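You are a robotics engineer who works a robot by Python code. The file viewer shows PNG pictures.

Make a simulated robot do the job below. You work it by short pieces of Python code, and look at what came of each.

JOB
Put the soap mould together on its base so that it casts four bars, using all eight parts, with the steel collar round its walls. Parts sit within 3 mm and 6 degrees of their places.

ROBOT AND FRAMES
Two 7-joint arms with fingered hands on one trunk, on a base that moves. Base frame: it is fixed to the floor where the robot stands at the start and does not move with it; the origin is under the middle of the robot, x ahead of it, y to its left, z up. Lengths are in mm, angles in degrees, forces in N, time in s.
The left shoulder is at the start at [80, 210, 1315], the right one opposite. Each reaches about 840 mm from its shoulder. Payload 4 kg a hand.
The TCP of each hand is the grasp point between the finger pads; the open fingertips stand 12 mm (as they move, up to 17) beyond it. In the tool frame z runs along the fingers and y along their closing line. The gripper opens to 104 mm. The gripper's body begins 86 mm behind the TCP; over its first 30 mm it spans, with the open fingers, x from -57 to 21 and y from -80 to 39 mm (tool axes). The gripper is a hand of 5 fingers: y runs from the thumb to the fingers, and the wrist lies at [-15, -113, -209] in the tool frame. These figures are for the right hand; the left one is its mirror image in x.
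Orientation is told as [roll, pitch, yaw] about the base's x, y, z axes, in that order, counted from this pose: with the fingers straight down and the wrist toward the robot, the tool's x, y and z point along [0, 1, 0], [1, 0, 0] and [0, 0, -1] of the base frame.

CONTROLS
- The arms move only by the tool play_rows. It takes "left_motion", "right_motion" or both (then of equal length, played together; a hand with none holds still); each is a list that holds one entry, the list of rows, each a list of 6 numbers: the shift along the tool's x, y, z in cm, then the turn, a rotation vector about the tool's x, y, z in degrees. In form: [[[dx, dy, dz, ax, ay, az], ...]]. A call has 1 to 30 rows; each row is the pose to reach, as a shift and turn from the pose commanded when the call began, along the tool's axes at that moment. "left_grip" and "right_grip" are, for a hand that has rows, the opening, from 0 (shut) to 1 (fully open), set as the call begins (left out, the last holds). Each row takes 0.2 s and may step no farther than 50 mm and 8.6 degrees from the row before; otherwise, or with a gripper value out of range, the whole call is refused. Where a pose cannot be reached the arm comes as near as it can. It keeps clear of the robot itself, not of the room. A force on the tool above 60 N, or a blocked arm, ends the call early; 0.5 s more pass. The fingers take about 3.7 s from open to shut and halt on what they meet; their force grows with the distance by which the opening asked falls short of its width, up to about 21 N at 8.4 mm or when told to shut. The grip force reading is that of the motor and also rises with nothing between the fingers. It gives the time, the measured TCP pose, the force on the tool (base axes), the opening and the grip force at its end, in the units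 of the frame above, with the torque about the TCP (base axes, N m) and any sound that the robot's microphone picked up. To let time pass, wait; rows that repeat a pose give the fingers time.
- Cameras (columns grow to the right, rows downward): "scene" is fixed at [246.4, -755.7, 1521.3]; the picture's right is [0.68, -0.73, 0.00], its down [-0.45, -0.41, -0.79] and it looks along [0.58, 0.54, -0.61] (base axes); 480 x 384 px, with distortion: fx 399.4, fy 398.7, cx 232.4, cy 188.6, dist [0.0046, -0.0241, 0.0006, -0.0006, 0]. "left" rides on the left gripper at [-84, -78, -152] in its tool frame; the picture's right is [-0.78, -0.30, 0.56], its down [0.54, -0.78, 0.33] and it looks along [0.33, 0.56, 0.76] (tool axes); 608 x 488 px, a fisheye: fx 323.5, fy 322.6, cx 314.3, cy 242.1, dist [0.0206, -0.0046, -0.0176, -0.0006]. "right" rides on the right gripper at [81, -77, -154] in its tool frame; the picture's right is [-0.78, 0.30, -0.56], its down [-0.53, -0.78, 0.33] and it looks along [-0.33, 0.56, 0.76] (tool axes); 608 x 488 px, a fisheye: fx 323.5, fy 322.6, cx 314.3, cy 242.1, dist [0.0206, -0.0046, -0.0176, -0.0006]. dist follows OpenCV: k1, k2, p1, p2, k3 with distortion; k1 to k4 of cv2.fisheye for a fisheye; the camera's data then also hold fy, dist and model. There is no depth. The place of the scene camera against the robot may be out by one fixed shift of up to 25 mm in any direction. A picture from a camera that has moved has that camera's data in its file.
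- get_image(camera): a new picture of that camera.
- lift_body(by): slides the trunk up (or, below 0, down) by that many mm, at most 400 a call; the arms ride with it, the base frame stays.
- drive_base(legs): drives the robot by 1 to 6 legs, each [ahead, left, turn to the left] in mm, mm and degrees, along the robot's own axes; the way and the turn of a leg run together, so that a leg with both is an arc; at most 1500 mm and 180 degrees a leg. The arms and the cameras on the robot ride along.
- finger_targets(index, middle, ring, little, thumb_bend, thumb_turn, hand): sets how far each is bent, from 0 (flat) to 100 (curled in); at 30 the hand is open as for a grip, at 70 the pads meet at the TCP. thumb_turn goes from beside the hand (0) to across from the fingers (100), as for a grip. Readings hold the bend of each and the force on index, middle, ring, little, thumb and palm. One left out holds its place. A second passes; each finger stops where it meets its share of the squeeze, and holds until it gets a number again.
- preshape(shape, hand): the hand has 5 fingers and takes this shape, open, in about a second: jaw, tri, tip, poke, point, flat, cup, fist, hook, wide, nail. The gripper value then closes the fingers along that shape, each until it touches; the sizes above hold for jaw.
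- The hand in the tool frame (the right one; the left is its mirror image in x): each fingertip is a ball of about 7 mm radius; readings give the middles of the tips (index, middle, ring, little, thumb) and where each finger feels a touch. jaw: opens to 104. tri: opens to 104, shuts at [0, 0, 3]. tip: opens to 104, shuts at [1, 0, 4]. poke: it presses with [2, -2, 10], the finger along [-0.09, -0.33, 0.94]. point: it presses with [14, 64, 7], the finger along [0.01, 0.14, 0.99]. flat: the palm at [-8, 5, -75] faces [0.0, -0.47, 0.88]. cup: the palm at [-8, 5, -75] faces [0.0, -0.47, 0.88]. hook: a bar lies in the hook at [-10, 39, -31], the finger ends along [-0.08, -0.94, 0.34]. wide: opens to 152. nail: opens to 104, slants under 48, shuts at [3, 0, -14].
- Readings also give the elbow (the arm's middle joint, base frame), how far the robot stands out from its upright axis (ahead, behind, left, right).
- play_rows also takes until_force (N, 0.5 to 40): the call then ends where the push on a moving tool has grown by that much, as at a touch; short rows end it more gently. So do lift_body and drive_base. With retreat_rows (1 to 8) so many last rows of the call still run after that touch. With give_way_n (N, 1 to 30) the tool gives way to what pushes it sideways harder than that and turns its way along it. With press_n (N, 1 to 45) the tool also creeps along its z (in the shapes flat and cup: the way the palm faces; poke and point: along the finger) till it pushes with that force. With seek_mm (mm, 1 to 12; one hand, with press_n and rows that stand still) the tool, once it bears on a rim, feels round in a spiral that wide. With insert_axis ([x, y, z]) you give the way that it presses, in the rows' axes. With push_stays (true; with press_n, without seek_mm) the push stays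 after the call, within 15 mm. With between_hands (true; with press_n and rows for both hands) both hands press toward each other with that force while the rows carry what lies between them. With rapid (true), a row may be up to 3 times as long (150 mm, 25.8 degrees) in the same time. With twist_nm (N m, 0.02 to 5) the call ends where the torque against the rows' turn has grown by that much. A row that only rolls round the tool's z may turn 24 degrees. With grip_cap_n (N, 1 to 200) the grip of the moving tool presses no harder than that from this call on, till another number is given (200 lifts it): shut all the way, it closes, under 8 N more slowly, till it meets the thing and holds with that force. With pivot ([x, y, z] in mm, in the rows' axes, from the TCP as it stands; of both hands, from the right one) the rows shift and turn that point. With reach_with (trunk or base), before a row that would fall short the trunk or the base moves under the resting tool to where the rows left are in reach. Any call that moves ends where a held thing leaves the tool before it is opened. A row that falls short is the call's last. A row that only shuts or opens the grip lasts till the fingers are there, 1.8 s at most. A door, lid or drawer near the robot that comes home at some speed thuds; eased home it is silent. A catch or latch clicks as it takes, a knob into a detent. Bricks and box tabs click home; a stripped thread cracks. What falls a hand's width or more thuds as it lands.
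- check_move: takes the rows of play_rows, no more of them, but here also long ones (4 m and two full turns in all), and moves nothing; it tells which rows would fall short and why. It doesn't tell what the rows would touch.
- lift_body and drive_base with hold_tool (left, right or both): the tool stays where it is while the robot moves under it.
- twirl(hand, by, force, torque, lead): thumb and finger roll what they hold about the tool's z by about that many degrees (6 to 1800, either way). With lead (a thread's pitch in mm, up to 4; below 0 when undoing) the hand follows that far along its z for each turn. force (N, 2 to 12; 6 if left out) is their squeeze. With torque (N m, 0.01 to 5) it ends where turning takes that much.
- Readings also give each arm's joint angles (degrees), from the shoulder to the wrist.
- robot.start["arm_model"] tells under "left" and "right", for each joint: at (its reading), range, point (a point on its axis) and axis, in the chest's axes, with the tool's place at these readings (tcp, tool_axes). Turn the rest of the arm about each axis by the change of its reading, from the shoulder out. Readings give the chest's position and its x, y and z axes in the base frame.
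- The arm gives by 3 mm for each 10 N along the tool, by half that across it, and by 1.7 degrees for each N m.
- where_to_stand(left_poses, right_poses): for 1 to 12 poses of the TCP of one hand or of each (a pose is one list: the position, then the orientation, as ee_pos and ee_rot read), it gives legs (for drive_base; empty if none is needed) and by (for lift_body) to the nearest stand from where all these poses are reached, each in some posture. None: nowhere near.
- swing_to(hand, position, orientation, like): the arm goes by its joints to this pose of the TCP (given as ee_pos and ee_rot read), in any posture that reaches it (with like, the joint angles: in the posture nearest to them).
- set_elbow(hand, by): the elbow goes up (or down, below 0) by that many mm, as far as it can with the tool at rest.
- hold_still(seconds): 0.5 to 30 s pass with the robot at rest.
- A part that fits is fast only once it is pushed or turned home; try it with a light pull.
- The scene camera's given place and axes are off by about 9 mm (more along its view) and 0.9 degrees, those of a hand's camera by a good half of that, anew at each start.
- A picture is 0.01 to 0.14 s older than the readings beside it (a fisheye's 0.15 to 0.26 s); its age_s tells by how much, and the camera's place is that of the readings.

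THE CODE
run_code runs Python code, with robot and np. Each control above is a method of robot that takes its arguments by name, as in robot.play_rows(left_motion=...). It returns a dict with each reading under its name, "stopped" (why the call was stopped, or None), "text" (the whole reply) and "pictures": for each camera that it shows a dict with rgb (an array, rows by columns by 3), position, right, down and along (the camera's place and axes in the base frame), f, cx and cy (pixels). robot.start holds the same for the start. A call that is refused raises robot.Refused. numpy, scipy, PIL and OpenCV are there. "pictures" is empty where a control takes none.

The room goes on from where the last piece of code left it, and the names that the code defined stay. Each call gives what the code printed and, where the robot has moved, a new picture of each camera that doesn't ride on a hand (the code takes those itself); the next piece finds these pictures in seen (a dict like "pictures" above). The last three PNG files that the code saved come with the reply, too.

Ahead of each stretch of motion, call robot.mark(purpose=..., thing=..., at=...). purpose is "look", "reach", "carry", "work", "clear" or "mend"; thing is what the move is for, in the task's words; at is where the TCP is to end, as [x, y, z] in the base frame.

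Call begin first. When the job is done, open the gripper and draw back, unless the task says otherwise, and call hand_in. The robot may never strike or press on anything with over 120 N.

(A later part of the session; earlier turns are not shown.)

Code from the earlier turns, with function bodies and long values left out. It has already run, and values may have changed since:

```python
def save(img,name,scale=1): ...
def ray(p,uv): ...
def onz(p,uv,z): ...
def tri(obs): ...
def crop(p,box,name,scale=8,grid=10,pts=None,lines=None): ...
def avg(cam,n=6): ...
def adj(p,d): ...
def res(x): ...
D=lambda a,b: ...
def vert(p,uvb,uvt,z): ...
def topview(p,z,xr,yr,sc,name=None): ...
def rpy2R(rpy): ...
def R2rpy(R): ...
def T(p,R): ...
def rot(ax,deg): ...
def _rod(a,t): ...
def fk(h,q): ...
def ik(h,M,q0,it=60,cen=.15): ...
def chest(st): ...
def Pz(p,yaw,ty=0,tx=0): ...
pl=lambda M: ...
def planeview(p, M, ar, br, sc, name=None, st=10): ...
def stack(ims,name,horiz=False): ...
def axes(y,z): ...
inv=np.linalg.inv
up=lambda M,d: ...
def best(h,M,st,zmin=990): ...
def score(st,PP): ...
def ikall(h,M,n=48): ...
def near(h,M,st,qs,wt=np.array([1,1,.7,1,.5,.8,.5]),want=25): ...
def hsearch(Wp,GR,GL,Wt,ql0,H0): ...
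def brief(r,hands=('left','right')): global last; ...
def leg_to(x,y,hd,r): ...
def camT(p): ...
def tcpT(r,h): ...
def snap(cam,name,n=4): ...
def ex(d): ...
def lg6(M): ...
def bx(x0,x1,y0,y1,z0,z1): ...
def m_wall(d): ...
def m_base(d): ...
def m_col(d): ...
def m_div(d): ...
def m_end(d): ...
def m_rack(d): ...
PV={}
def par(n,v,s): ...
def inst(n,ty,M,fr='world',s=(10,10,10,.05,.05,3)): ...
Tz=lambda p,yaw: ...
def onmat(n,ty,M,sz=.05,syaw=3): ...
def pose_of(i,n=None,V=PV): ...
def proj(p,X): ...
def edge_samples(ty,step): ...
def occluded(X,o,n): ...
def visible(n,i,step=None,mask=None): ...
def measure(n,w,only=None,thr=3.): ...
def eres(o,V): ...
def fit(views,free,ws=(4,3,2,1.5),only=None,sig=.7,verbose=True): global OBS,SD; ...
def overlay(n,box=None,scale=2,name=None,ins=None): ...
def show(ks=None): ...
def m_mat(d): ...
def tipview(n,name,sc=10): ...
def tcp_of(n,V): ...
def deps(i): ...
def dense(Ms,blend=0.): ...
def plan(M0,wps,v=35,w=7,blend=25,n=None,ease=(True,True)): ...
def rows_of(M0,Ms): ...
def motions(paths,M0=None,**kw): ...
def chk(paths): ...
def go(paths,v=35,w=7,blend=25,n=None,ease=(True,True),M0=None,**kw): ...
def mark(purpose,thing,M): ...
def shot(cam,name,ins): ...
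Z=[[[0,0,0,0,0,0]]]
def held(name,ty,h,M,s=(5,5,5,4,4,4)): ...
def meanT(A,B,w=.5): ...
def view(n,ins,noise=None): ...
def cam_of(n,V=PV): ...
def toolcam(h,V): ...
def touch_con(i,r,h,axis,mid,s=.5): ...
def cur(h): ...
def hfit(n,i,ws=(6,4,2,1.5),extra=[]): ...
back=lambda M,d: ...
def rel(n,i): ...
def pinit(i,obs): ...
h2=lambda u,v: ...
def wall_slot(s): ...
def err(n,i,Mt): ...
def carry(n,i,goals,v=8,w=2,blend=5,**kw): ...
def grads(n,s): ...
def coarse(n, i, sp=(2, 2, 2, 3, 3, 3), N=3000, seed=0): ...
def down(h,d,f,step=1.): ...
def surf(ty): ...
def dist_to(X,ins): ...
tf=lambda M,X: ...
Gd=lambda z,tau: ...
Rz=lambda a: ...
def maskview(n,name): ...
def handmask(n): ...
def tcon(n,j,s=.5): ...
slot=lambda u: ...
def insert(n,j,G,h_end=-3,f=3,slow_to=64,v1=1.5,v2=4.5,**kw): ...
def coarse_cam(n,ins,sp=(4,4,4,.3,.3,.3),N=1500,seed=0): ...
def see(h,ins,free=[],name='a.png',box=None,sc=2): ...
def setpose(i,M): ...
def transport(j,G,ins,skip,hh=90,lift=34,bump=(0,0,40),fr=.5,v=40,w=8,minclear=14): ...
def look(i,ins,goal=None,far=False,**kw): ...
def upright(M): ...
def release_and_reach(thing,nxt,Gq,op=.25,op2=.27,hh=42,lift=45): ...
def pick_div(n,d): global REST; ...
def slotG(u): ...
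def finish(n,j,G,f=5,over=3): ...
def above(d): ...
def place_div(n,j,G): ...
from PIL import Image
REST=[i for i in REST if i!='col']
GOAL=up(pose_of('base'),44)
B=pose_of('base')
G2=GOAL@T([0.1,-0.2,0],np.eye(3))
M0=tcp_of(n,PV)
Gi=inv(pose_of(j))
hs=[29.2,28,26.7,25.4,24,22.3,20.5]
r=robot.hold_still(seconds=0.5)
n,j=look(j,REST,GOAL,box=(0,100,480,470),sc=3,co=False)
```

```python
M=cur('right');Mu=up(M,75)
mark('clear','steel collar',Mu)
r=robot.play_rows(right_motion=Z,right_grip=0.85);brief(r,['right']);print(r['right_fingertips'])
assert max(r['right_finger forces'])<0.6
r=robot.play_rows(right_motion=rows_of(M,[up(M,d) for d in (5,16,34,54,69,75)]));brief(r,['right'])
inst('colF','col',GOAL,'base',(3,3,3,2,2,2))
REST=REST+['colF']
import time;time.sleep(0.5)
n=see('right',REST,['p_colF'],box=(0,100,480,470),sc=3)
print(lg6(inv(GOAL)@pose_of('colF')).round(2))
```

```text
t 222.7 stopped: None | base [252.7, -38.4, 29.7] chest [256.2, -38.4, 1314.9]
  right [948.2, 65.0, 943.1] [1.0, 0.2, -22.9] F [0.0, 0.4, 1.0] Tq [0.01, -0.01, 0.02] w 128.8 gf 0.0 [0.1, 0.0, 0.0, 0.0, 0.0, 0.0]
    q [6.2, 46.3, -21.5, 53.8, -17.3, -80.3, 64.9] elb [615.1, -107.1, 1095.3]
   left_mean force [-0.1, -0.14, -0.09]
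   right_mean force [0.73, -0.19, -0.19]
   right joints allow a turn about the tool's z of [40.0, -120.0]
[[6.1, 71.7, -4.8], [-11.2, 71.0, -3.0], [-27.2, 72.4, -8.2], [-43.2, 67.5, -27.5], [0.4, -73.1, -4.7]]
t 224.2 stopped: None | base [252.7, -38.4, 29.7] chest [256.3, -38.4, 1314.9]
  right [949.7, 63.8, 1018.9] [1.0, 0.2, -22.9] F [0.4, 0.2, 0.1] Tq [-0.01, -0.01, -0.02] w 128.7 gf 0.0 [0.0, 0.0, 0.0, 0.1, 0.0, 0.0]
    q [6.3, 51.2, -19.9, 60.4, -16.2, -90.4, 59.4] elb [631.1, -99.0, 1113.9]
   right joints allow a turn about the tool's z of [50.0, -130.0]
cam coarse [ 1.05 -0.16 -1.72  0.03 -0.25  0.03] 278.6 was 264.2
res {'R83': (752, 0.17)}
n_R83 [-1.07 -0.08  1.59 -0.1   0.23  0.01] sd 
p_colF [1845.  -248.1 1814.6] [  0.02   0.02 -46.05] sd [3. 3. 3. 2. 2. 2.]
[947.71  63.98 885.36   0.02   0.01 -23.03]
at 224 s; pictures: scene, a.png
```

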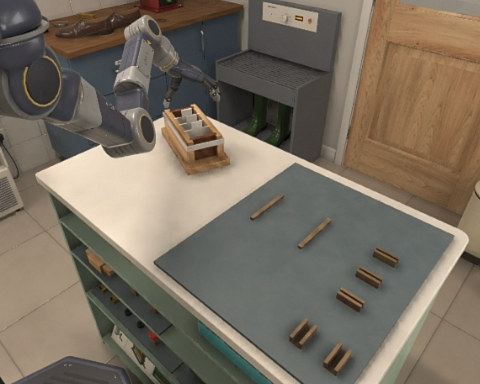

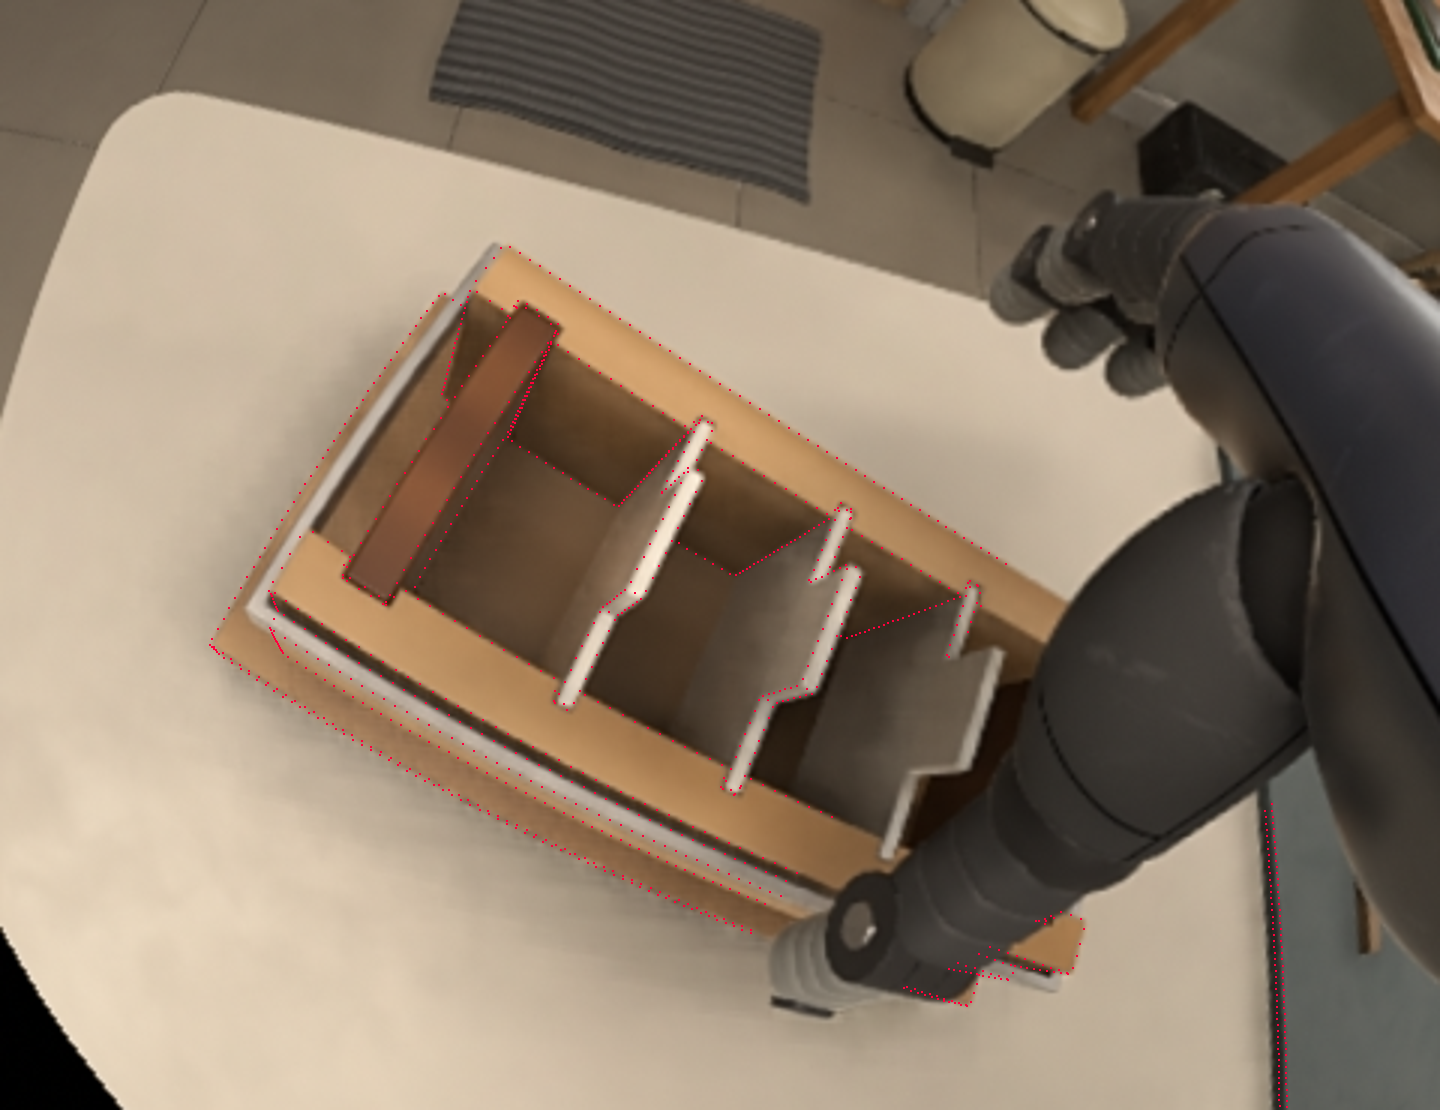

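```python
inst('colF','col',inv(B)@GOAL,'base',(3,3,3,2,2,2))
n_top=n
M=cur('right');E=T((B@[-150,-150,140,1])[:3],rot([0,0,18])@M[:3,:3] if False else M[:3,:3])
from scipy.spatial.transform import Rotation as Rr
E[:3,:3]=Rr.from_euler('z',15,degrees=True).as_matrix()@M[:3,:3]
pl_=plan(M,[T(M[:3,3]+(E[:3,3]-M[:3,3])*0.1+[0,0,15],M[:3,:3]),up(E,15)],v=35,w=6,blend=12)
m=dict(right_motion=rows_of(M,pl_));c=robot.check_move(**m)['text'];print(c);print(np.round([x[:3,3] for x in pl_]))
assert c.startswith('every')
mark('clear','soap mould',pl_[-1])
r=robot.play_rows(**m);brief(r,['right'])
time.sleep(0.6)
n=see('right',REST,['p_colF'],box=None,sc=2)
fit([n_top,n],['n_'+n_top,'n_'+n]+['p_'+k for k in ['colF','vR','vM','vL','eR','eL','wf','wn']],ws=(2,1.5,1.2),only=[i for i in REST if i!='mat'])
for w_ in ['colF','wf','wn','eR','eL','vL','vM','vR']:
    X=inv(pose_of('base'))@pose_of(w_);print(w_,X[:3,3].round(2),lg6(X)[3:].round(2),SD['p_'+w_].round(2))
overlay(n,None,2,name='a.png')
```

```text
every row is in reach
right fingertips at the last pose, as now bent (base frame): [[822.0, -20.0, 1045.0], [820.0, -36.0, 1043.0], [818.0, -53.0, 1047.0], [810.0, -68.0, 1065.0], [678.0, -6.0, 1045.0]]
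[[ 939.   60. 1026.]
 [ 915.   51. 1034.]
 [ 884.   38. 1036.]
 [ 852.   25. 1037.]
 [ 821.   13. 1038.]
 [ 789.   -0. 1039.]
 [ 764.  -10. 1040.]
 [ 751.  -15. 1040.]]
t 226.8 stopped: None | base [252.7, -38.4, 29.7] chest [253.3, -40.0, 1313.9]
  right [751.4, -15.2, 1038.2] [0.9, 0.1, -7.5] F [0.4, 0.6, 0.8] Tq [-0.03, 0.01, 0.0] w 128.7 gf 0.0 [0.1, 0.1, 0.1, 0.1, 0.0, 0.1]
    q [15.4, 18.4, -26.5, 118.5, -19.6, -108.0, 39.1] elb [501.8, -174.4, 1025.6]
   right joints allow a turn about the tool's z of [20.0, -250.0]
cam coarse [-0.35  0.46  0.83  0.06 -0.   -0.07] 317.1 was 310.0
res {'R84': (699, 0.14)}
n_R84 [-0.21 -0.58 -1.32  0.08  0.11 -0.01] sd 
p_colF [947.5  64.5 930.2] [  0.37  -0.41 -22.79] sd [0.72 0.24 0.8  0.38 0.45 0.29]
res {'R83': (870, 0.13), 'R84': (702, 0.12)}
colF [-0.92  0.18 45.5 ] [ 0.12 -0.43  0.12] [0.23 0.16 0.33 0.17 0.36 0.12]
wf [35.14  0.21  0.  ] [ 69.46 -69.44 -69.15] [0.18 0.1  0.24 0.2  0.11 0.09]
wn [-35.34   0.27   0.02] [69.46 69.51 69.17] [0.2  0.1  0.2  0.16 0.09 0.09]
eR [  0.   -91.59   0.  ] [-0.05  0.05 89.77] [0.61 0.7  0.2  0.1  0.54 0.58]
eL [-0.03 91.83 -0.06] [-0.15  0.15 89.7 ] [0.36 0.52 0.19 0.1  0.32 0.27]
vL [-0.43 42.76 -1.15] [ 0.01 -0.03 90.  ] [0.45 0.33 0.38 0.1  0.32 0.23]
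vM [-0.34 -0.06 -1.42] [-0.03  0.02 90.04] [0.43 0.31 0.33 0.1  0.31 0.22]
vR [ -0.23 -42.77  -1.56] [-0.1   0.09 90.06] [0.58 0.51 0.51 0.1  0.43 0.47]
at 227 s; pictures: scene, a.png
```

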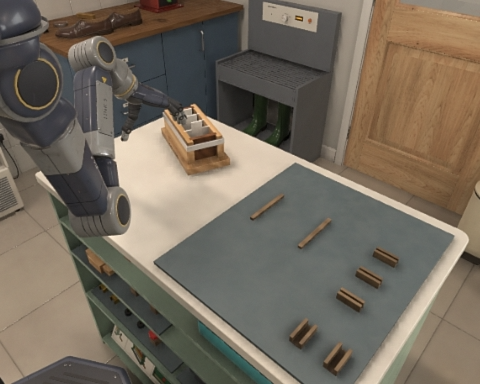

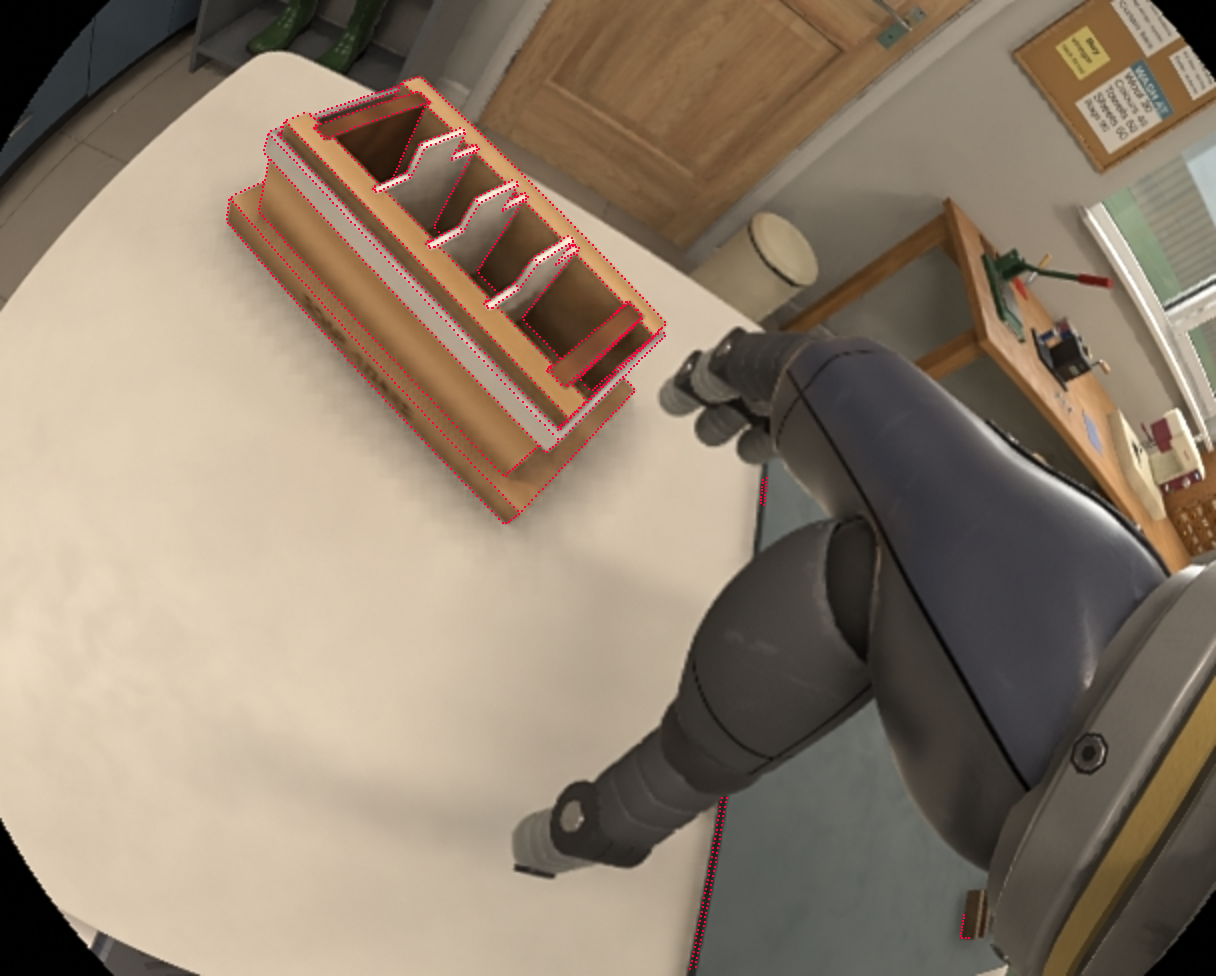

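```python
def getp(c):
    p=robot.get_image(camera=c);return p['pictures'][c] if 'pictures' in p else p
A=np.mean([getp('right')['rgb'].astype(float) for _ in range(3)],0).astype(np.uint8)
Image.fromarray(A).crop((105,25,345,275)).resize((1200,1250),Image.LANCZOS).save('a.png')
S=np.mean([getp('scene')['rgb'].astype(float) for _ in range(3)],0).astype(np.uint8)
Image.fromarray(S).crop((150,95,240,185)).resize((1080,1080),Image.LANCZOS).save('s.png')
L=getp('left')['rgb'];Image.fromarray(L).resize((1216,976),Image.LANCZOS).save('b.png')
```

```text
at 227 s; pictures: a.png, s.png, b.png
```

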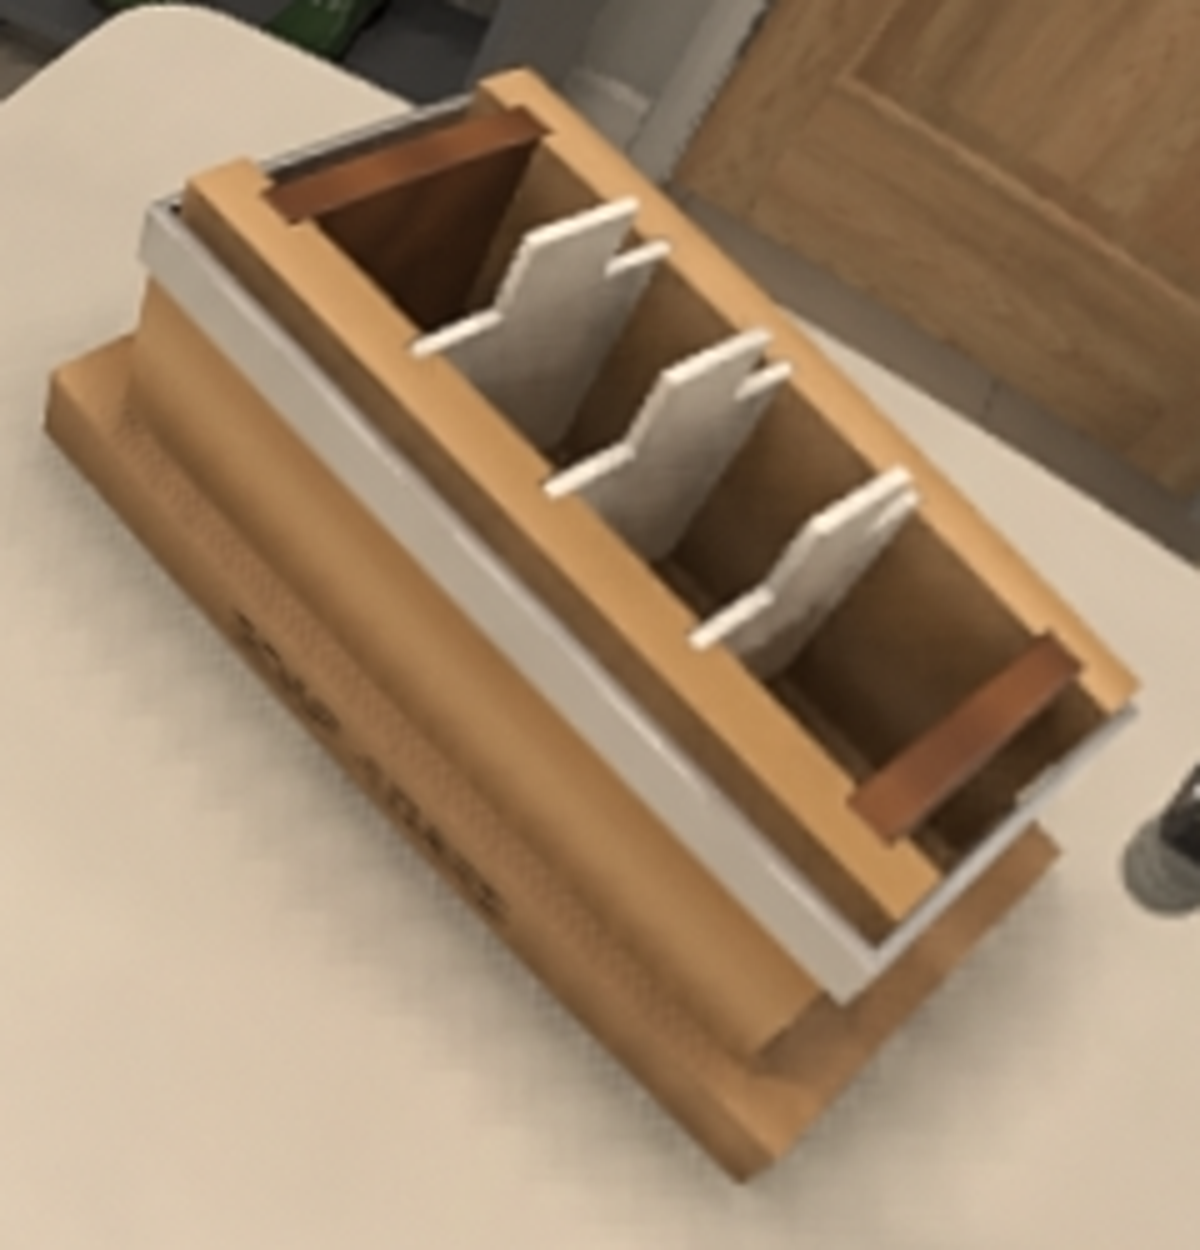

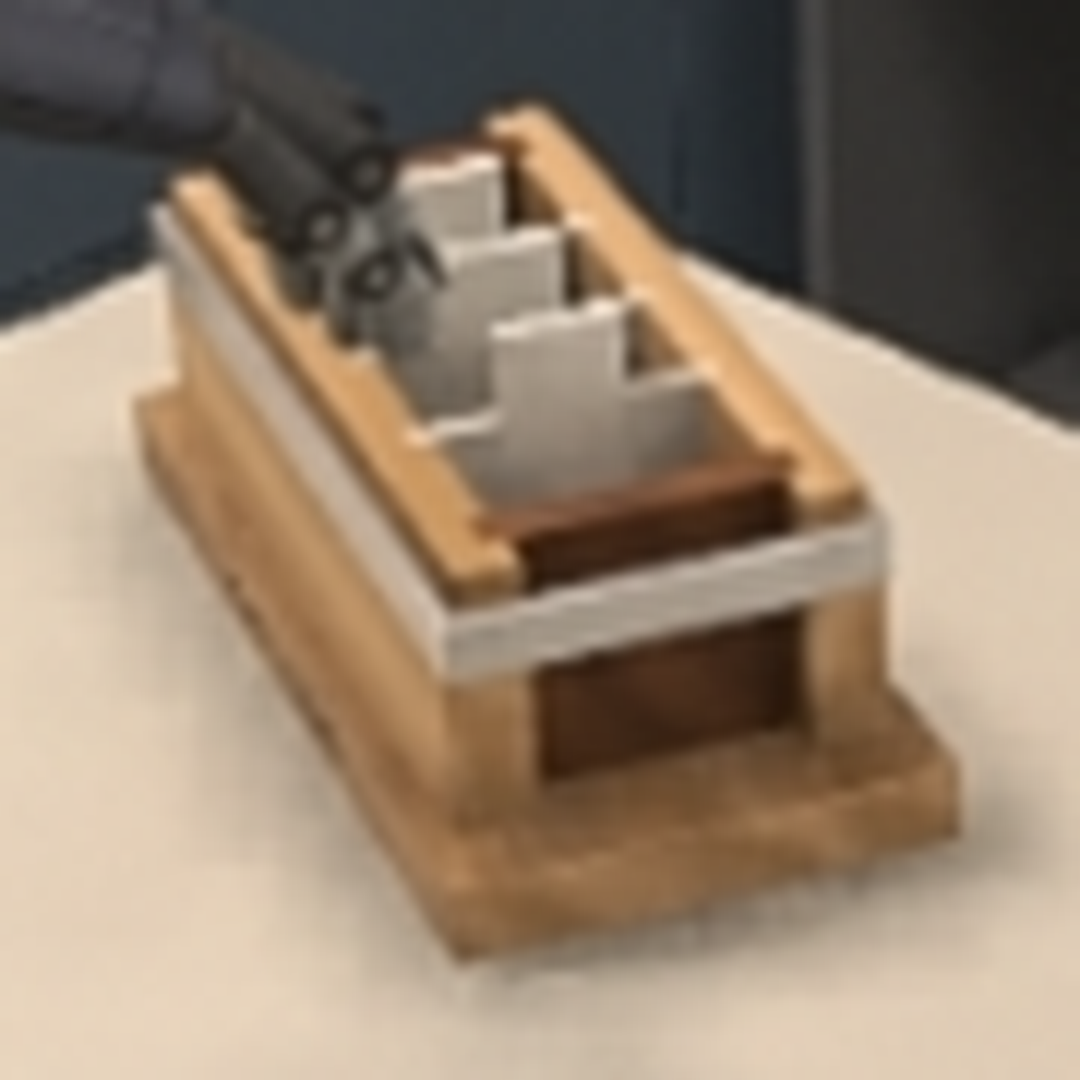

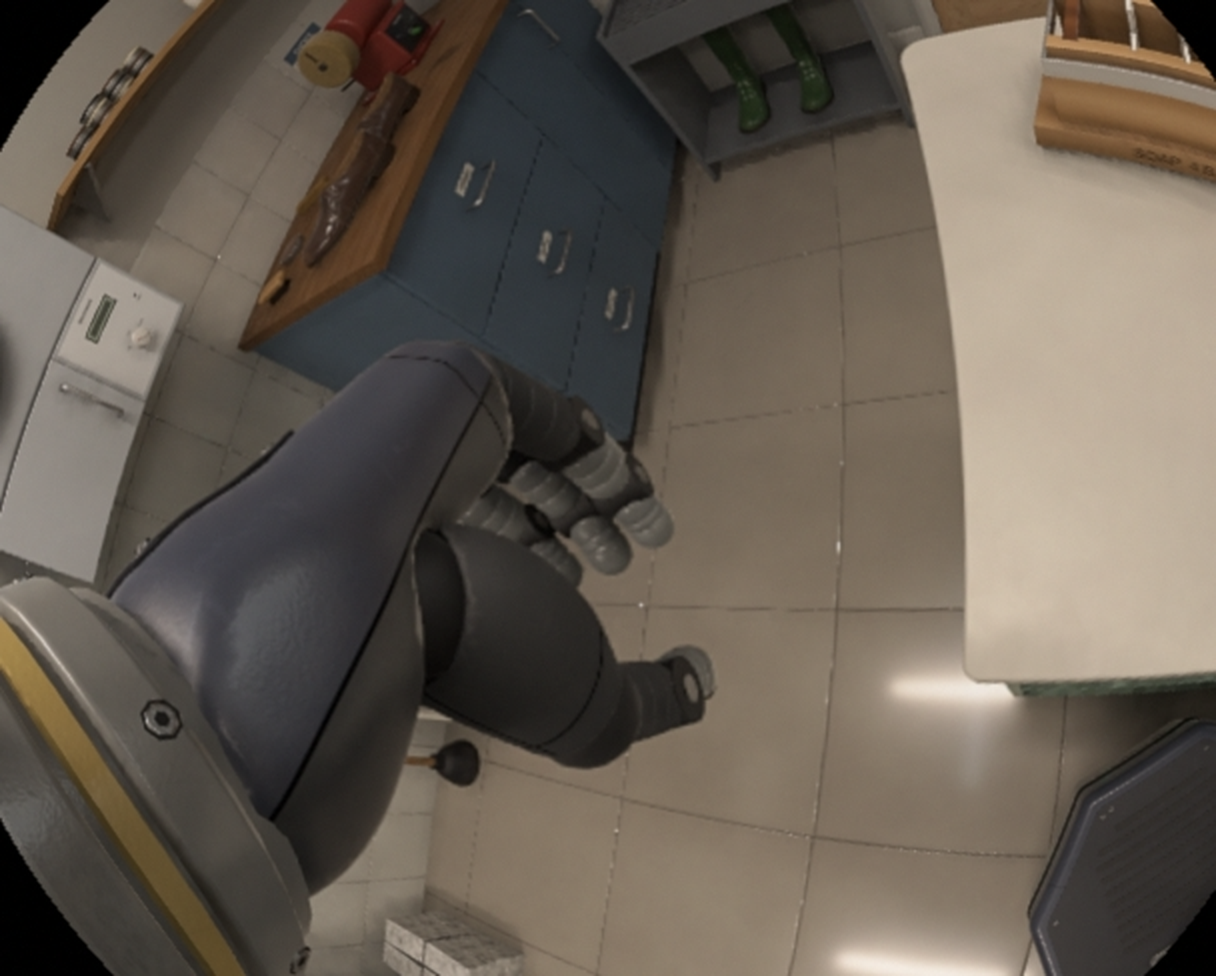

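Request:
hand_in()

```text
Handed in.
```

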